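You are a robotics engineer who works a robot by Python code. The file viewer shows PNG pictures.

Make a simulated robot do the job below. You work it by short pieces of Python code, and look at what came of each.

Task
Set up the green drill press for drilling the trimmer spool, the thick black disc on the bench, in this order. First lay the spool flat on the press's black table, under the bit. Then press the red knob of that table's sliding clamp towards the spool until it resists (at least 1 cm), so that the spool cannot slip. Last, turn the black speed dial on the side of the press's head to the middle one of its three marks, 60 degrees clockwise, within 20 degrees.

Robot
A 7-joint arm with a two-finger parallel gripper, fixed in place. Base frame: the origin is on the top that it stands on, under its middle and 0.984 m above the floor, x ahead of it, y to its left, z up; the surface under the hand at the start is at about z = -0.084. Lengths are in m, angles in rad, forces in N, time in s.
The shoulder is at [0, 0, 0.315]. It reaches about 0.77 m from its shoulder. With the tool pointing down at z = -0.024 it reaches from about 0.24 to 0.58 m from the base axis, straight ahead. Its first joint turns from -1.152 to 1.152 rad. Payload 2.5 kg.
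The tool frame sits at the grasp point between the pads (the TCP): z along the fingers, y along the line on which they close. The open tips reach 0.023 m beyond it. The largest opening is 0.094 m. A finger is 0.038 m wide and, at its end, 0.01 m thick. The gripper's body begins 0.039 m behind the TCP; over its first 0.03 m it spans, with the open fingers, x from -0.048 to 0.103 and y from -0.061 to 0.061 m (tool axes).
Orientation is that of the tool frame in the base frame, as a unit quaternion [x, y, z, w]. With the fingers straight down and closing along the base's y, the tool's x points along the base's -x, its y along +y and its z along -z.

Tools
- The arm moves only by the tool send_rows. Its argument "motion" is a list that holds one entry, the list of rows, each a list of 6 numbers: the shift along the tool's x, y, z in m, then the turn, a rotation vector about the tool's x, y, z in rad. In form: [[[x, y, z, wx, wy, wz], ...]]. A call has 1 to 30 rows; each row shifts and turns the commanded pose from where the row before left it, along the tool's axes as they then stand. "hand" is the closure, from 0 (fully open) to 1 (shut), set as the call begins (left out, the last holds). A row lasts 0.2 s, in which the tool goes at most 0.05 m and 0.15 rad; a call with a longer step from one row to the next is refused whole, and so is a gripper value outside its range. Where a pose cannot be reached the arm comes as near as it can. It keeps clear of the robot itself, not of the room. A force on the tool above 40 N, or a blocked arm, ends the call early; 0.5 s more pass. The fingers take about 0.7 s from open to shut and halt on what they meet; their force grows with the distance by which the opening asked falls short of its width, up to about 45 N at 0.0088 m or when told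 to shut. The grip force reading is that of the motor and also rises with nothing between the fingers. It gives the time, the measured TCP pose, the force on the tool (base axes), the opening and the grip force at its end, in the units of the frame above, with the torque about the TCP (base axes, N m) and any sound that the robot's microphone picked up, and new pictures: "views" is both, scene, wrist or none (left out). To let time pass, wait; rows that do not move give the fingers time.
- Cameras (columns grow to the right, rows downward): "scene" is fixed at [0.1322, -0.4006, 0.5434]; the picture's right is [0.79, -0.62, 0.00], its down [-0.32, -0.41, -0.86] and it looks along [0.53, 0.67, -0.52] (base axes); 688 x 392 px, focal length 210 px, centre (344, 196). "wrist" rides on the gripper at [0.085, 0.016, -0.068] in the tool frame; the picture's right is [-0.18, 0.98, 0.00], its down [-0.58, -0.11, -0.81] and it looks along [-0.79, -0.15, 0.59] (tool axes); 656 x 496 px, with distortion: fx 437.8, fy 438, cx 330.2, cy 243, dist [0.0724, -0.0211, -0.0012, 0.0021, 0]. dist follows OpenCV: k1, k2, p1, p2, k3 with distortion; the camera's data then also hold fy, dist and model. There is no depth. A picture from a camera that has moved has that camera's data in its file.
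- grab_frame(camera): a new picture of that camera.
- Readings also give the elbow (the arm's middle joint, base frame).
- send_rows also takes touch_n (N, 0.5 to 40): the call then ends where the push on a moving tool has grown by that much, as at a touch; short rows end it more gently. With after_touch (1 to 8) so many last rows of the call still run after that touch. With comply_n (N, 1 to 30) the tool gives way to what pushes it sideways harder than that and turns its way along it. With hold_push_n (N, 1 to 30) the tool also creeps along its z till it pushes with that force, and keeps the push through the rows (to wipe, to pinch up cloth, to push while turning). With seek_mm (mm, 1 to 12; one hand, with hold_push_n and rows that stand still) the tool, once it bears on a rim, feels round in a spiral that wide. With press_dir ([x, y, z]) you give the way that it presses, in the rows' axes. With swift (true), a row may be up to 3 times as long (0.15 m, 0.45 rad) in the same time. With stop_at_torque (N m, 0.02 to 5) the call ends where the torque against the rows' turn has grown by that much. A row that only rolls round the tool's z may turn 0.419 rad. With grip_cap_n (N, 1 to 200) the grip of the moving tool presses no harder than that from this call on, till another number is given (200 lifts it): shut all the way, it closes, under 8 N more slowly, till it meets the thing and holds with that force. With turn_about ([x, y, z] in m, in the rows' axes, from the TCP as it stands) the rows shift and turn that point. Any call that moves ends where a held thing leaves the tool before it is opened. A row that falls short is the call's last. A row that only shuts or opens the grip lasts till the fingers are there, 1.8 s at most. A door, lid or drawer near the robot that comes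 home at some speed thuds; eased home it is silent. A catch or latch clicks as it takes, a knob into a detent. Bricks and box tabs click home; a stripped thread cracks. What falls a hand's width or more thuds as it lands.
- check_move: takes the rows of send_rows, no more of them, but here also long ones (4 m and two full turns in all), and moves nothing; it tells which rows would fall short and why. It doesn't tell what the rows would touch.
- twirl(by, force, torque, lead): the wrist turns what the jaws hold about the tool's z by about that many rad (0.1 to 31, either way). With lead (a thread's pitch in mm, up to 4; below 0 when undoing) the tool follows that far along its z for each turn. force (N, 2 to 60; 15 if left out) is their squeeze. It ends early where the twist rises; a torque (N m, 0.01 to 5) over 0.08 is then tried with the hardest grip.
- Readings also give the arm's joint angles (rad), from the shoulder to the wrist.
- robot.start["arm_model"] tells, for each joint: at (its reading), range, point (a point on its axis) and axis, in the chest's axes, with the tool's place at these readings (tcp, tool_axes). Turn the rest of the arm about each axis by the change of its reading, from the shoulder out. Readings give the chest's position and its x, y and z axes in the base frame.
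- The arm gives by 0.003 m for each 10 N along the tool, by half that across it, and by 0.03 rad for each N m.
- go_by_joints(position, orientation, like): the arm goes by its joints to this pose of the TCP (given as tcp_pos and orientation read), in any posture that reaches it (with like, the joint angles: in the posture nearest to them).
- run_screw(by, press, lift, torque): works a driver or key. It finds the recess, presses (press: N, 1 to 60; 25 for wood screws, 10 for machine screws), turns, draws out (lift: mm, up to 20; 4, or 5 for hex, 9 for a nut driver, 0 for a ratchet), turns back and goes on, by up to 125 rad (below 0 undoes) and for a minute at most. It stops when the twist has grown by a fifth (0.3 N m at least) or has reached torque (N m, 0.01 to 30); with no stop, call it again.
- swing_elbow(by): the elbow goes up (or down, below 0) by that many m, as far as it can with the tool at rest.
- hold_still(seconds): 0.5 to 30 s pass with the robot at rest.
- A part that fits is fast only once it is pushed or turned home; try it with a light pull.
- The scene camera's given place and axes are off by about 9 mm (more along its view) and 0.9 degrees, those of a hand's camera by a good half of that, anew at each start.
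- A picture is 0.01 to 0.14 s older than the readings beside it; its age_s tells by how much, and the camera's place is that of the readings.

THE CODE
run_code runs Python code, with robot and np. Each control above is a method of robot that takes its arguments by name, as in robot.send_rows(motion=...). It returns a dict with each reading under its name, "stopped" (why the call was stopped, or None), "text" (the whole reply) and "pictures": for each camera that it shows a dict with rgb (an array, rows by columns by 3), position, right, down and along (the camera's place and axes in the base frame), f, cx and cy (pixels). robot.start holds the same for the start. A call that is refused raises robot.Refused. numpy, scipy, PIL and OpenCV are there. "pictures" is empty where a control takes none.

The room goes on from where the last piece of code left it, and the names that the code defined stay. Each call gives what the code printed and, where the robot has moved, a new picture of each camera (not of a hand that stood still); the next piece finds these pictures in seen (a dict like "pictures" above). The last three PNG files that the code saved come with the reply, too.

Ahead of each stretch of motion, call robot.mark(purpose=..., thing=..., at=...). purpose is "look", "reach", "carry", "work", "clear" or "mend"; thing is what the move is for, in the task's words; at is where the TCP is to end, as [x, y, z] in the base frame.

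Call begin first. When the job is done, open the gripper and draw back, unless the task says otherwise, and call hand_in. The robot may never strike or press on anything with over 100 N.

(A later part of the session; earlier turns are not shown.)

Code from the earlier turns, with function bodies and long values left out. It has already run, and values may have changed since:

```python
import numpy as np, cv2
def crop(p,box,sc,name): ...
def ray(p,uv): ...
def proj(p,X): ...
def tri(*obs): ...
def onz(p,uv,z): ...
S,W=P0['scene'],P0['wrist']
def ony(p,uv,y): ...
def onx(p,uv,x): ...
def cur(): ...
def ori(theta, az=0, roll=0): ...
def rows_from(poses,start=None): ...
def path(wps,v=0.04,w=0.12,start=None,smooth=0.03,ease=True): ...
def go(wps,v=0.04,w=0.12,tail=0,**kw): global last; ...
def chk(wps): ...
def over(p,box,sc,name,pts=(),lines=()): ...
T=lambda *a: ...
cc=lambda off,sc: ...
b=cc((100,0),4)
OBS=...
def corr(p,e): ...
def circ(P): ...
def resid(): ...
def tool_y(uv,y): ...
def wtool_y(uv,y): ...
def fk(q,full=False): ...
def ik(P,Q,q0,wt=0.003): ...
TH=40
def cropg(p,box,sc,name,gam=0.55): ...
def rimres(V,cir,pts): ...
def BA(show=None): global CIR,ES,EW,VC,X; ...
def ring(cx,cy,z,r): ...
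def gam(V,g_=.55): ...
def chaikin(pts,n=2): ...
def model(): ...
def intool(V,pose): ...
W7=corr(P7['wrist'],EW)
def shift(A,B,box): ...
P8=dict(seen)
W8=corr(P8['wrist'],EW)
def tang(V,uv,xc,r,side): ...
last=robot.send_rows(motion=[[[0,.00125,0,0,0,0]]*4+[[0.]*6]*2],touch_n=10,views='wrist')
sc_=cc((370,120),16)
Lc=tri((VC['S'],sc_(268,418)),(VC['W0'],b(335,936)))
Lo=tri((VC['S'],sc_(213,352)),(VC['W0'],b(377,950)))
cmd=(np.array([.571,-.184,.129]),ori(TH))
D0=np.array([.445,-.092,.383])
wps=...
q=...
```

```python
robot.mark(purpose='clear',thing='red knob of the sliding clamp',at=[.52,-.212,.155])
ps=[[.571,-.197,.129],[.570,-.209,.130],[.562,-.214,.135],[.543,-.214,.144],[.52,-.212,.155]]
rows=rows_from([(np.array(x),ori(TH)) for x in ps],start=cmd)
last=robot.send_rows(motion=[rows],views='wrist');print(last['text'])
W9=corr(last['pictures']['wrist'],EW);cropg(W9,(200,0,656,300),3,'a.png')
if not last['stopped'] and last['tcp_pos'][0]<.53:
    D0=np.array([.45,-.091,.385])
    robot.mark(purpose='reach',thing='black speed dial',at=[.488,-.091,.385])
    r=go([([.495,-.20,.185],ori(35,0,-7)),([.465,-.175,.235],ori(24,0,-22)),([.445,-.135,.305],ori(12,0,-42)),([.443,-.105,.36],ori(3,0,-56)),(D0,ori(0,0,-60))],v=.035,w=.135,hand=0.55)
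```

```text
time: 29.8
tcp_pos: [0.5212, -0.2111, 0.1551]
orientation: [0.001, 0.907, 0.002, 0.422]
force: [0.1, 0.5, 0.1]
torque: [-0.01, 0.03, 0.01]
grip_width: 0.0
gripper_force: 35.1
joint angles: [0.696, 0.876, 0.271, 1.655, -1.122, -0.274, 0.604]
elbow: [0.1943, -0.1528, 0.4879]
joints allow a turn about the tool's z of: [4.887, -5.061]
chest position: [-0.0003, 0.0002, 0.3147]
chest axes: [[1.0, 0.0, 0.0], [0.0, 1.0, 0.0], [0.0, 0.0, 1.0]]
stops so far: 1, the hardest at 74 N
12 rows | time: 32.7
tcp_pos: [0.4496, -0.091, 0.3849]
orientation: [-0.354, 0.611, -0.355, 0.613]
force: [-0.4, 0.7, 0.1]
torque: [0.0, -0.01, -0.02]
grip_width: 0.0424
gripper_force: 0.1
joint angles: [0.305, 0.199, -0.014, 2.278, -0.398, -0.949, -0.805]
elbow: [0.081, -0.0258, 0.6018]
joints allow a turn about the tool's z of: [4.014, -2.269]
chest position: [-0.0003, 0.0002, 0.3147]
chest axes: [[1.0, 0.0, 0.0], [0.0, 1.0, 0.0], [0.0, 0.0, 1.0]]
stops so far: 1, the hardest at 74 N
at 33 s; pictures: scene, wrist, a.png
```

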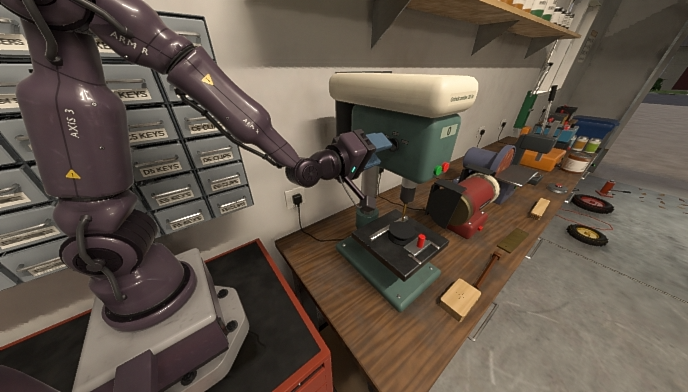

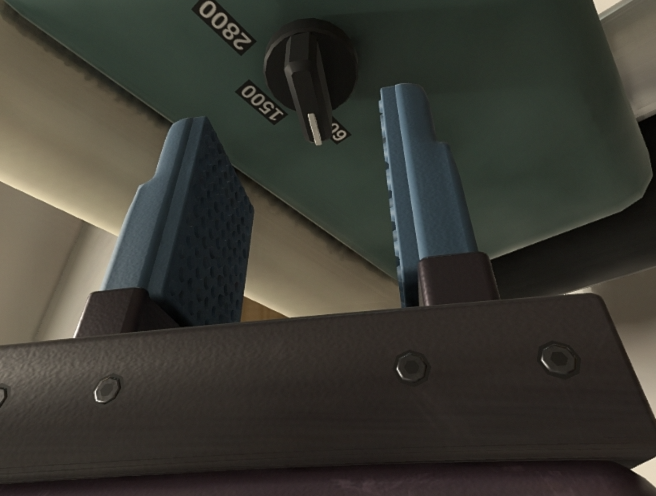

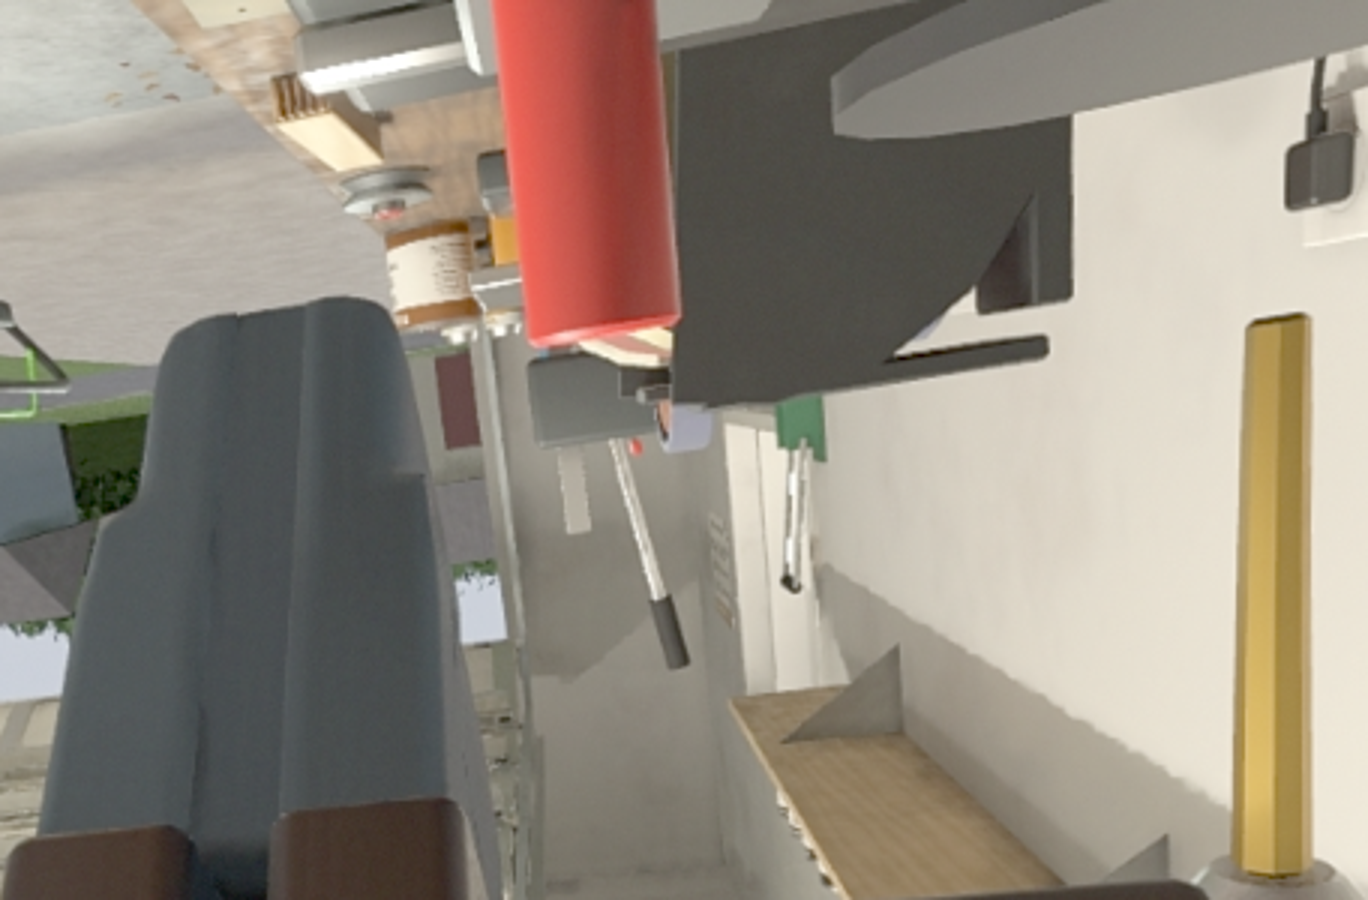

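```python
P10=dict(seen);W10=corr(P10['wrist'],EW)
print('knob after release',tang(W9,(200+520/3,250/3),.5815,.009,1),tang(W9,(200+675/3,250/3),.5815,.009,-1),'spool',tang(W9,(200+833/3,105/3),.5816,.04,1),'bit',onx(W9,(200+1278/3,322/3),.5816))
def ringx(x,y,z,r):
    an=np.linspace(0,2*np.pi,49);return np.c_[np.full(49,x),y+r*np.cos(an),z+r*np.sin(an)]
over(gam(W10),(180,0,400,170),6,'a.png',[Lc[0],Lo[0],X['1500'],X['600']],[ringx(.514,-.091,.385,.016)])
over(gam(corr(P10['scene'],ES),.6),(340,180,460,290),8,'b.png',[[.5816,-.111,.1105]],[ring(.5816,-.1145,.1105,.04)])
```

```text
knob after release -0.18162595528427145 -0.18195544191510976 spool -0.11379297036510577 bit [ 0.5816 -0.1095  0.14  ]
at 33 s; pictures: a.png, b.png
```

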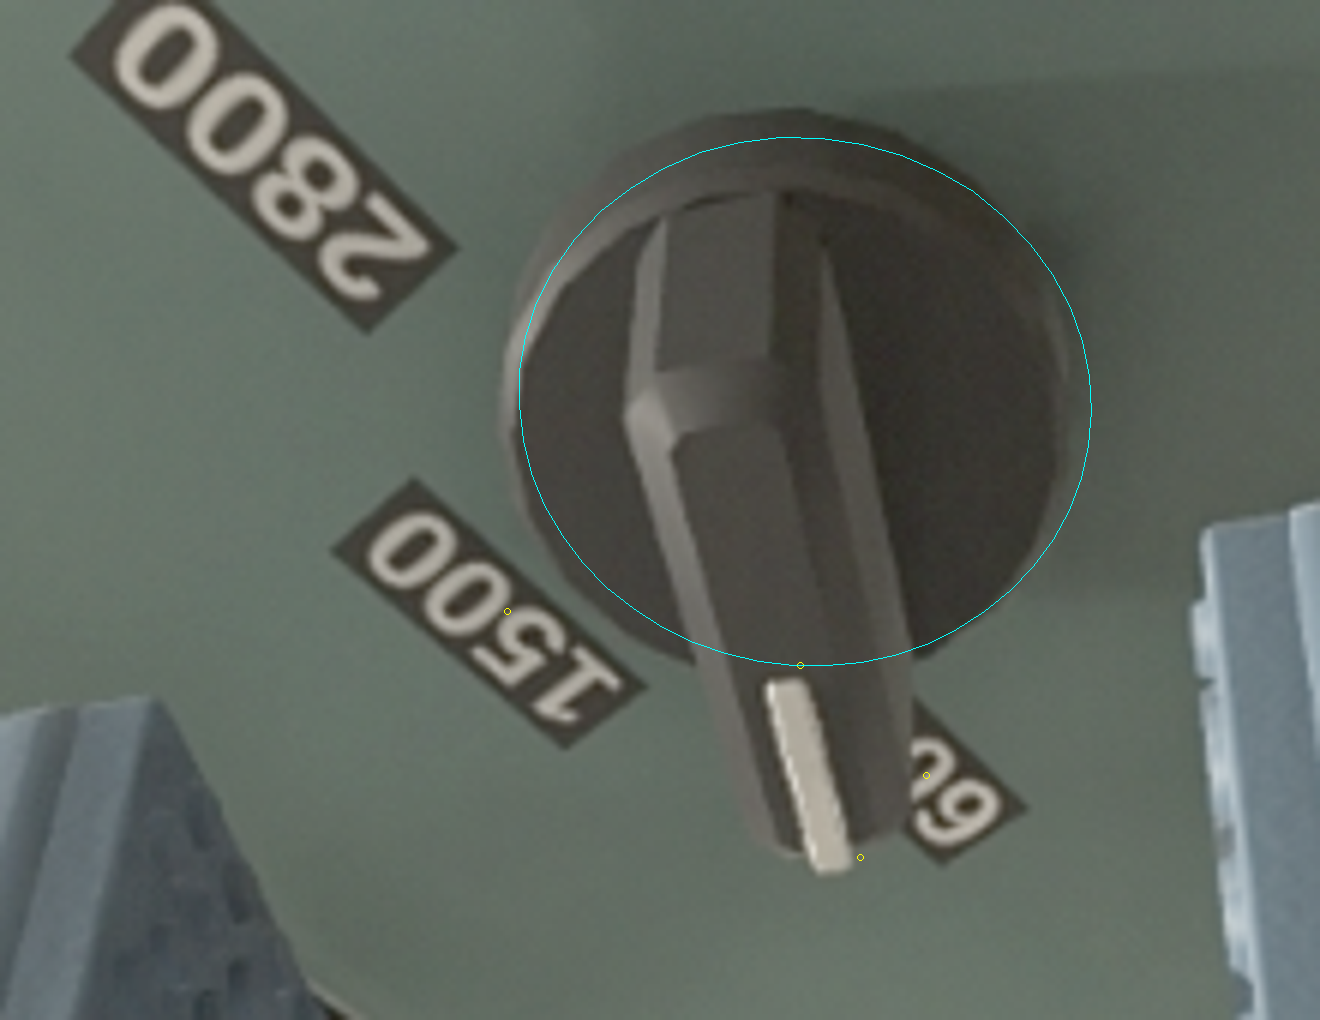

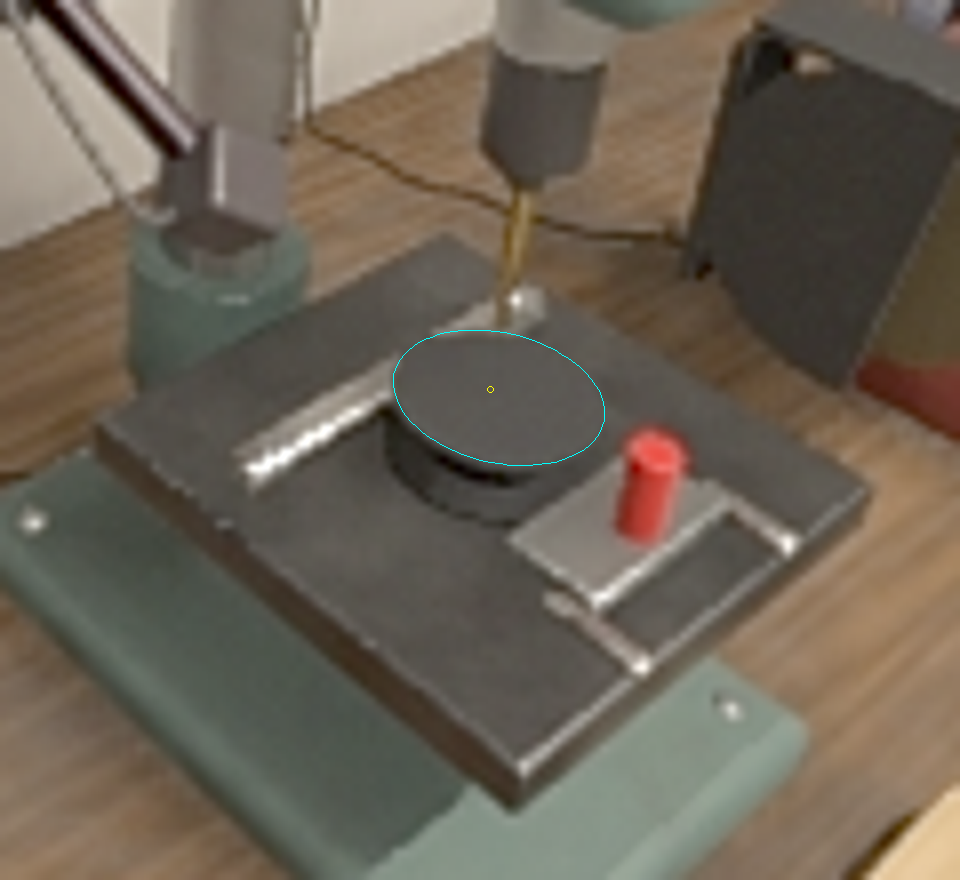

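```python
w_=cc((180,0),6)
print(tri((W10,w_(490,613)),(VC['W0'],OBS['1500']['W0']),(VC['S'],OBS['1500']['S'])))
L1=tri((W10,w_(785,682)),(VC['S'],sc_(268,418)),(VC['W0'],b(335,936)))[0];print(L1)
A_,B_=onx(W10,w_(785,682),L1[0]),onx(W10,w_(835,872),L1[0]);print(A_,B_,np.degrees(np.arctan2(B_[1]-A_[1],B_[2]-A_[2])))
pts_=[onx(W10,w_(*q),.513)[1:] for q in [(513,420),(560,295),(665,217),(790,189),(920,222),(1020,315),(1056,440),(1020,565),(930,645),(660,645),(560,560)]]
cn,rr,sd=circ(pts_);print(cn,rr,sd)
D1=np.array([.4865,cn[0],cn[1]])
assert np.linalg.norm(D1[1:]-[-.091,.385])<.003
robot.mark(purpose='reach',thing='black speed dial',at=D1.tolist())
r=go([(D1,ori(0,0,-60))],v=.006,touch_n=6)
if not r['stopped']:
    last=robot.send_rows(motion=[[[0.]*6]],hand=1,grip_cap_n=25);print(last['text'])
```

```text
(array([ 0.5199, -0.0912,  0.4109]), [0.0005649678249814883, 0.0005530024387658786, 1.6458530667379848e-05])
[ 0.4948 -0.0899  0.3866]
[ 0.4948 -0.0899  0.3871] [ 0.4948 -0.0784  0.3937] 59.86344479484159
[-0.0908  0.3865] 0.01508745480892236 0.0001292844835571194
8 rows | time: 34.8
tcp_pos: [0.4879, -0.0932, 0.3852]
orientation: [-0.354, 0.614, -0.351, 0.612]
force: [0.1, 0.0, 0.6]
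torque: [-0.02, -0.01, -0.02]
grip_width: 0.0424
gripper_force: 0.1
joint angles: [0.281, 0.288, -0.002, 2.136, -0.374, -0.885, -0.801]
elbow: [0.1085, -0.0305, 0.5967]
joints allow a turn about the tool's z of: [4.189, -4.189]
chest position: [-0.0003, 0.0002, 0.3147]
chest axes: [[1.0, 0.0, 0.0], [0.0, 1.0, 0.0], [0.0, 0.0, 1.0]]
stops so far: 1, the hardest at 74 N
time: 37.0
tcp_pos: [0.4875, -0.0923, 0.3857]
orientation: [-0.354, 0.614, -0.352, 0.612]
force: [1.8, 2.3, 0.5]
mean force: [0.46, 0.68, -0.03]
torque: [-0.03, -0.07, -0.03]
grip_width: 0.0093
gripper_force: 27.1
joint angles: [0.281, 0.29, -0.002, 2.138, -0.37, -0.888, -0.803]
elbow: [0.1085, -0.0305, 0.5967]
joints allow a turn about the tool's z of: [4.189, -4.189]
chest position: [-0.0003, 0.0002, 0.3147]
chest axes: [[1.0, 0.0, 0.0], [0.0, 1.0, 0.0], [0.0, 0.0, 1.0]]
stops so far: 1, the hardest at 74 N
at 37 s; pictures: scene, wrist
```

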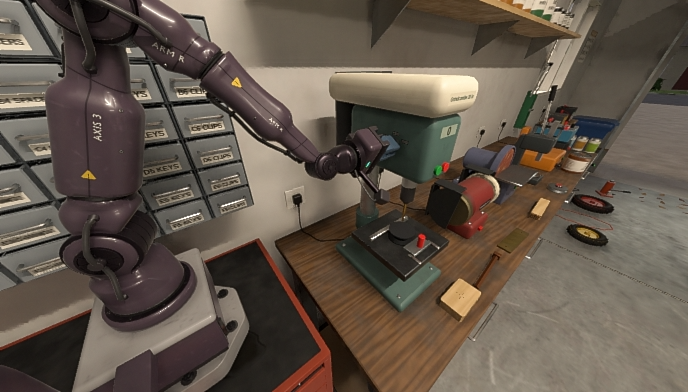

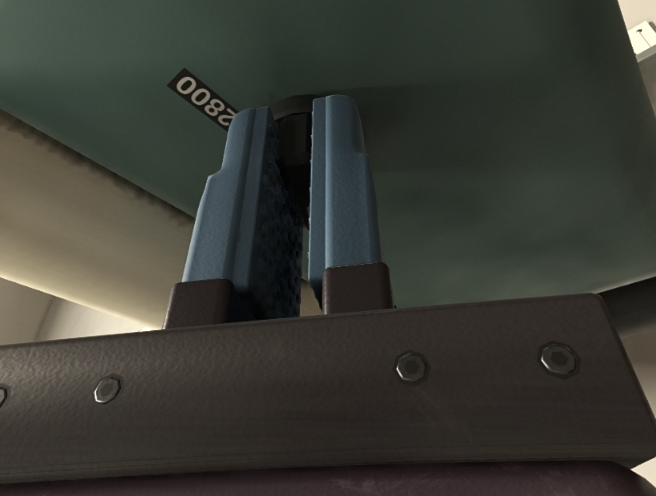

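```python
robot.mark(purpose='work',thing='black speed dial',at=[.4875,-.0915,.386])
wt=np.array([.5,1,1,1,1,1,1,.8,.4]);wt=wt/wt.sum()*np.radians(60)
last=robot.send_rows(motion=[[[0,0,0,0,0,float(x)] for x in wt]],turn_about=[-.001,0,0],stop_at_torque=0.8);print(last['text'])
print('roll from upright',np.degrees((ori(0).inv()*cur()[1]).as_rotvec()))
```

```text
time: 39.2
tcp_pos: [0.4878, -0.0899, 0.3846]
orientation: [0.001, 0.707, 0.002, 0.707]
force: [4.7, 2.1, 0.0]
torque: [-0.02, -0.17, -0.01]
grip_width: 0.0093
gripper_force: 27.2
joint angles: [0.422, 0.295, 0.161, 2.14, -0.354, -0.88, 0.187]
elbow: [0.1027, -0.0453, 0.5963]
joints allow a turn about the tool's z of: [3.142, -5.236]
chest position: [-0.0003, 0.0002, 0.3147]
chest axes: [[1.0, 0.0, -0.0001], [0.0, 1.0, 0.0], [0.0001, 0.0, 1.0]]
heard: click
stops so far: 1, the hardest at 74 N
roll from upright [-0.081  -0.      0.2431]
at 39 s; pictures: scene, wrist
```

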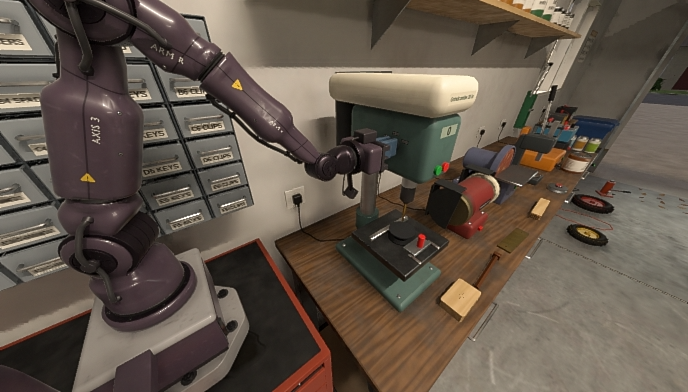

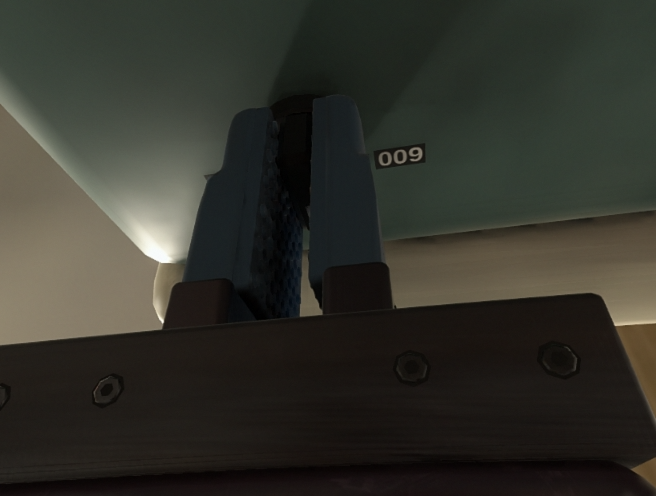

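```python
E=np.array([.41,-.09,.385])
chk([(E,ori(0))])
robot.mark(purpose='clear',thing='black speed dial',at=E.tolist())
rows=[[0.]*6]*2+rows_from(path([(E,ori(0))],v=.02))
last=robot.send_rows(motion=[rows],hand=0,grip_cap_n=200,views='both');print(last['text'])
PF=last['pictures'];WF=corr(PF['wrist'],EW)
over(gam(WF),(200,0,460,150),5,'a.png',[],[[[.4948,-.0912,.387],[.4948,-.0912,.401]]])
over(gam(corr(PF['scene'],ES),.7),(320,100,500,330),5,'b.png',[],[ring(.5816,-.1145,.1105,.04)])
print('press',shift(S,PF['scene'],(400,65,485,180)),'bench things',shift(S,PF['scene'],(435,130,620,330)))
```

```text
every row is in reach
time: 42.1
tcp_pos: [0.4093, -0.0916, 0.3874]
orientation: [0.0, 0.708, 0.0, 0.706]
force: [-0.2, 0.8, 1.1]
torque: [0.04, -0.01, 0.04]
grip_width: 0.0934
gripper_force: 0.1
joint angles: [0.485, 0.086, 0.122, 2.416, -0.447, -0.97, 0.251]
elbow: [0.0477, -0.0213, 0.6126]
joints allow a turn about the tool's z of: [2.793, -3.142]
chest position: [-0.0003, 0.0002, 0.3147]
chest axes: [[1.0, 0.0, 0.0], [0.0, 1.0, 0.0], [0.0, 0.0, 1.0]]
stops so far: 1, the hardest at 74 N
press ((0.05975169357144239, 0.03188294614084697), 1.0021690135531955) bench things ((0.09722277861298778, 0.03479364920913497), 1.0020544488231342)
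at 42 s; pictures: scene, wrist, a.png, b.png
```

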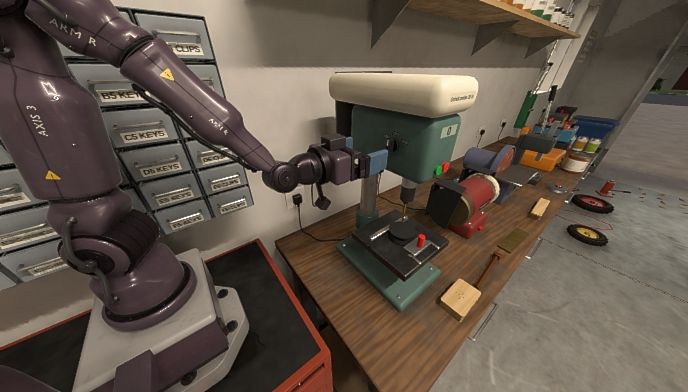

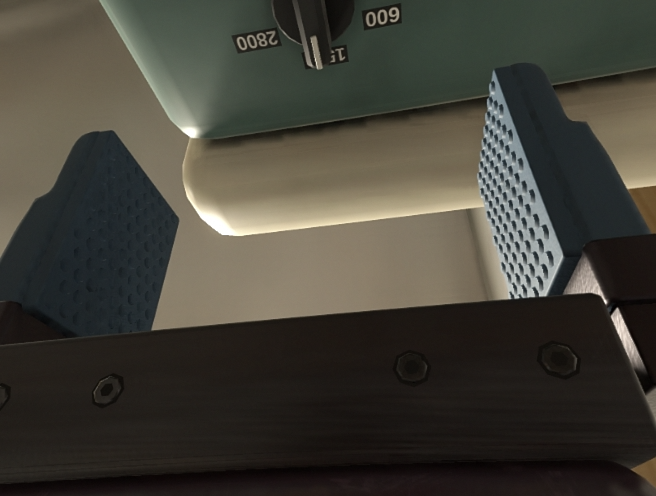

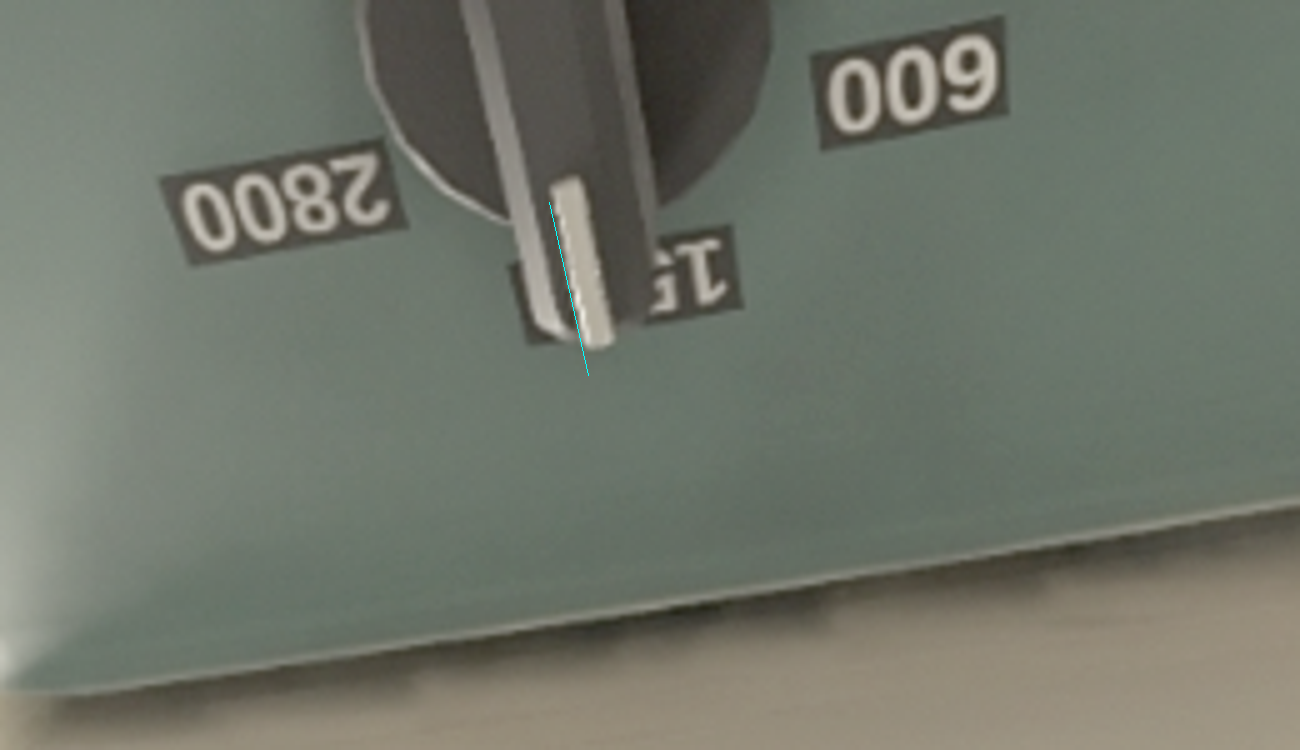

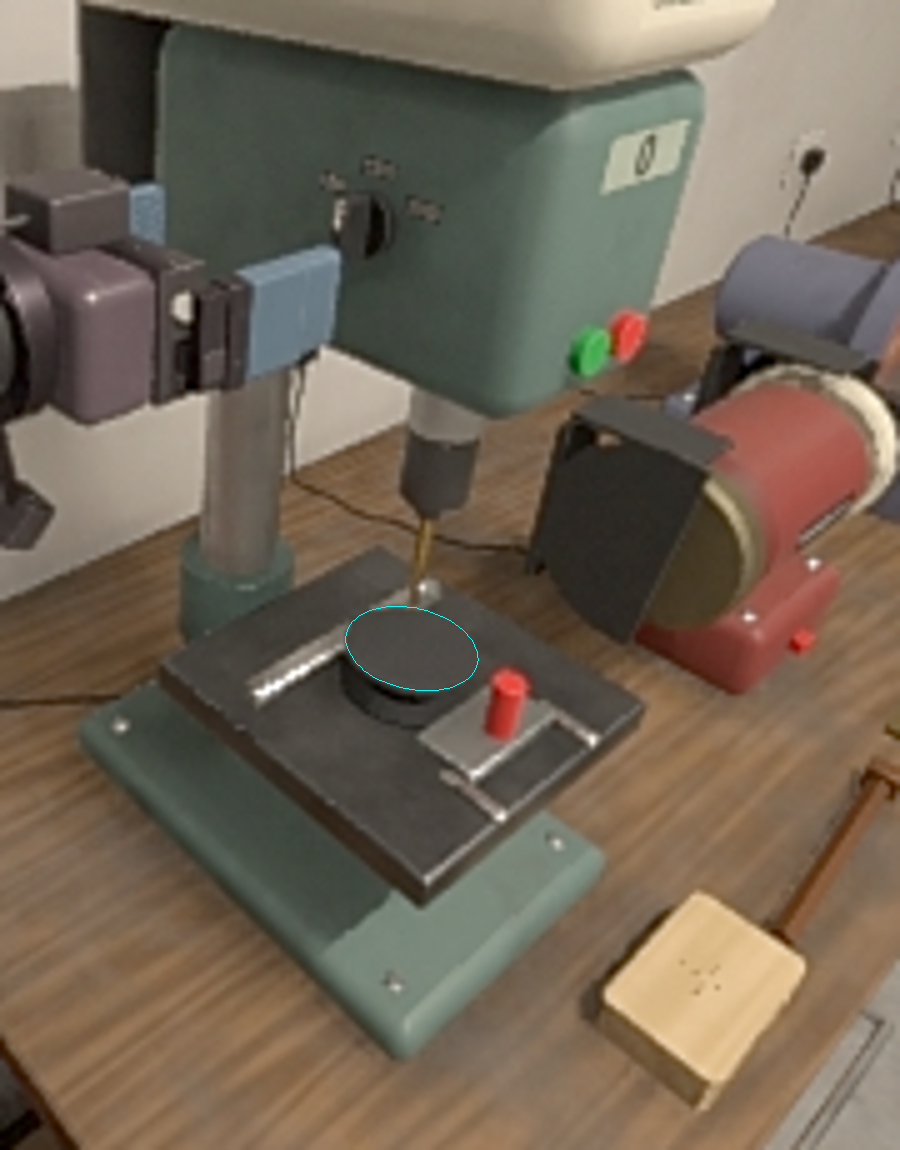

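Request:
hand_in()

```text
Handed in.
```

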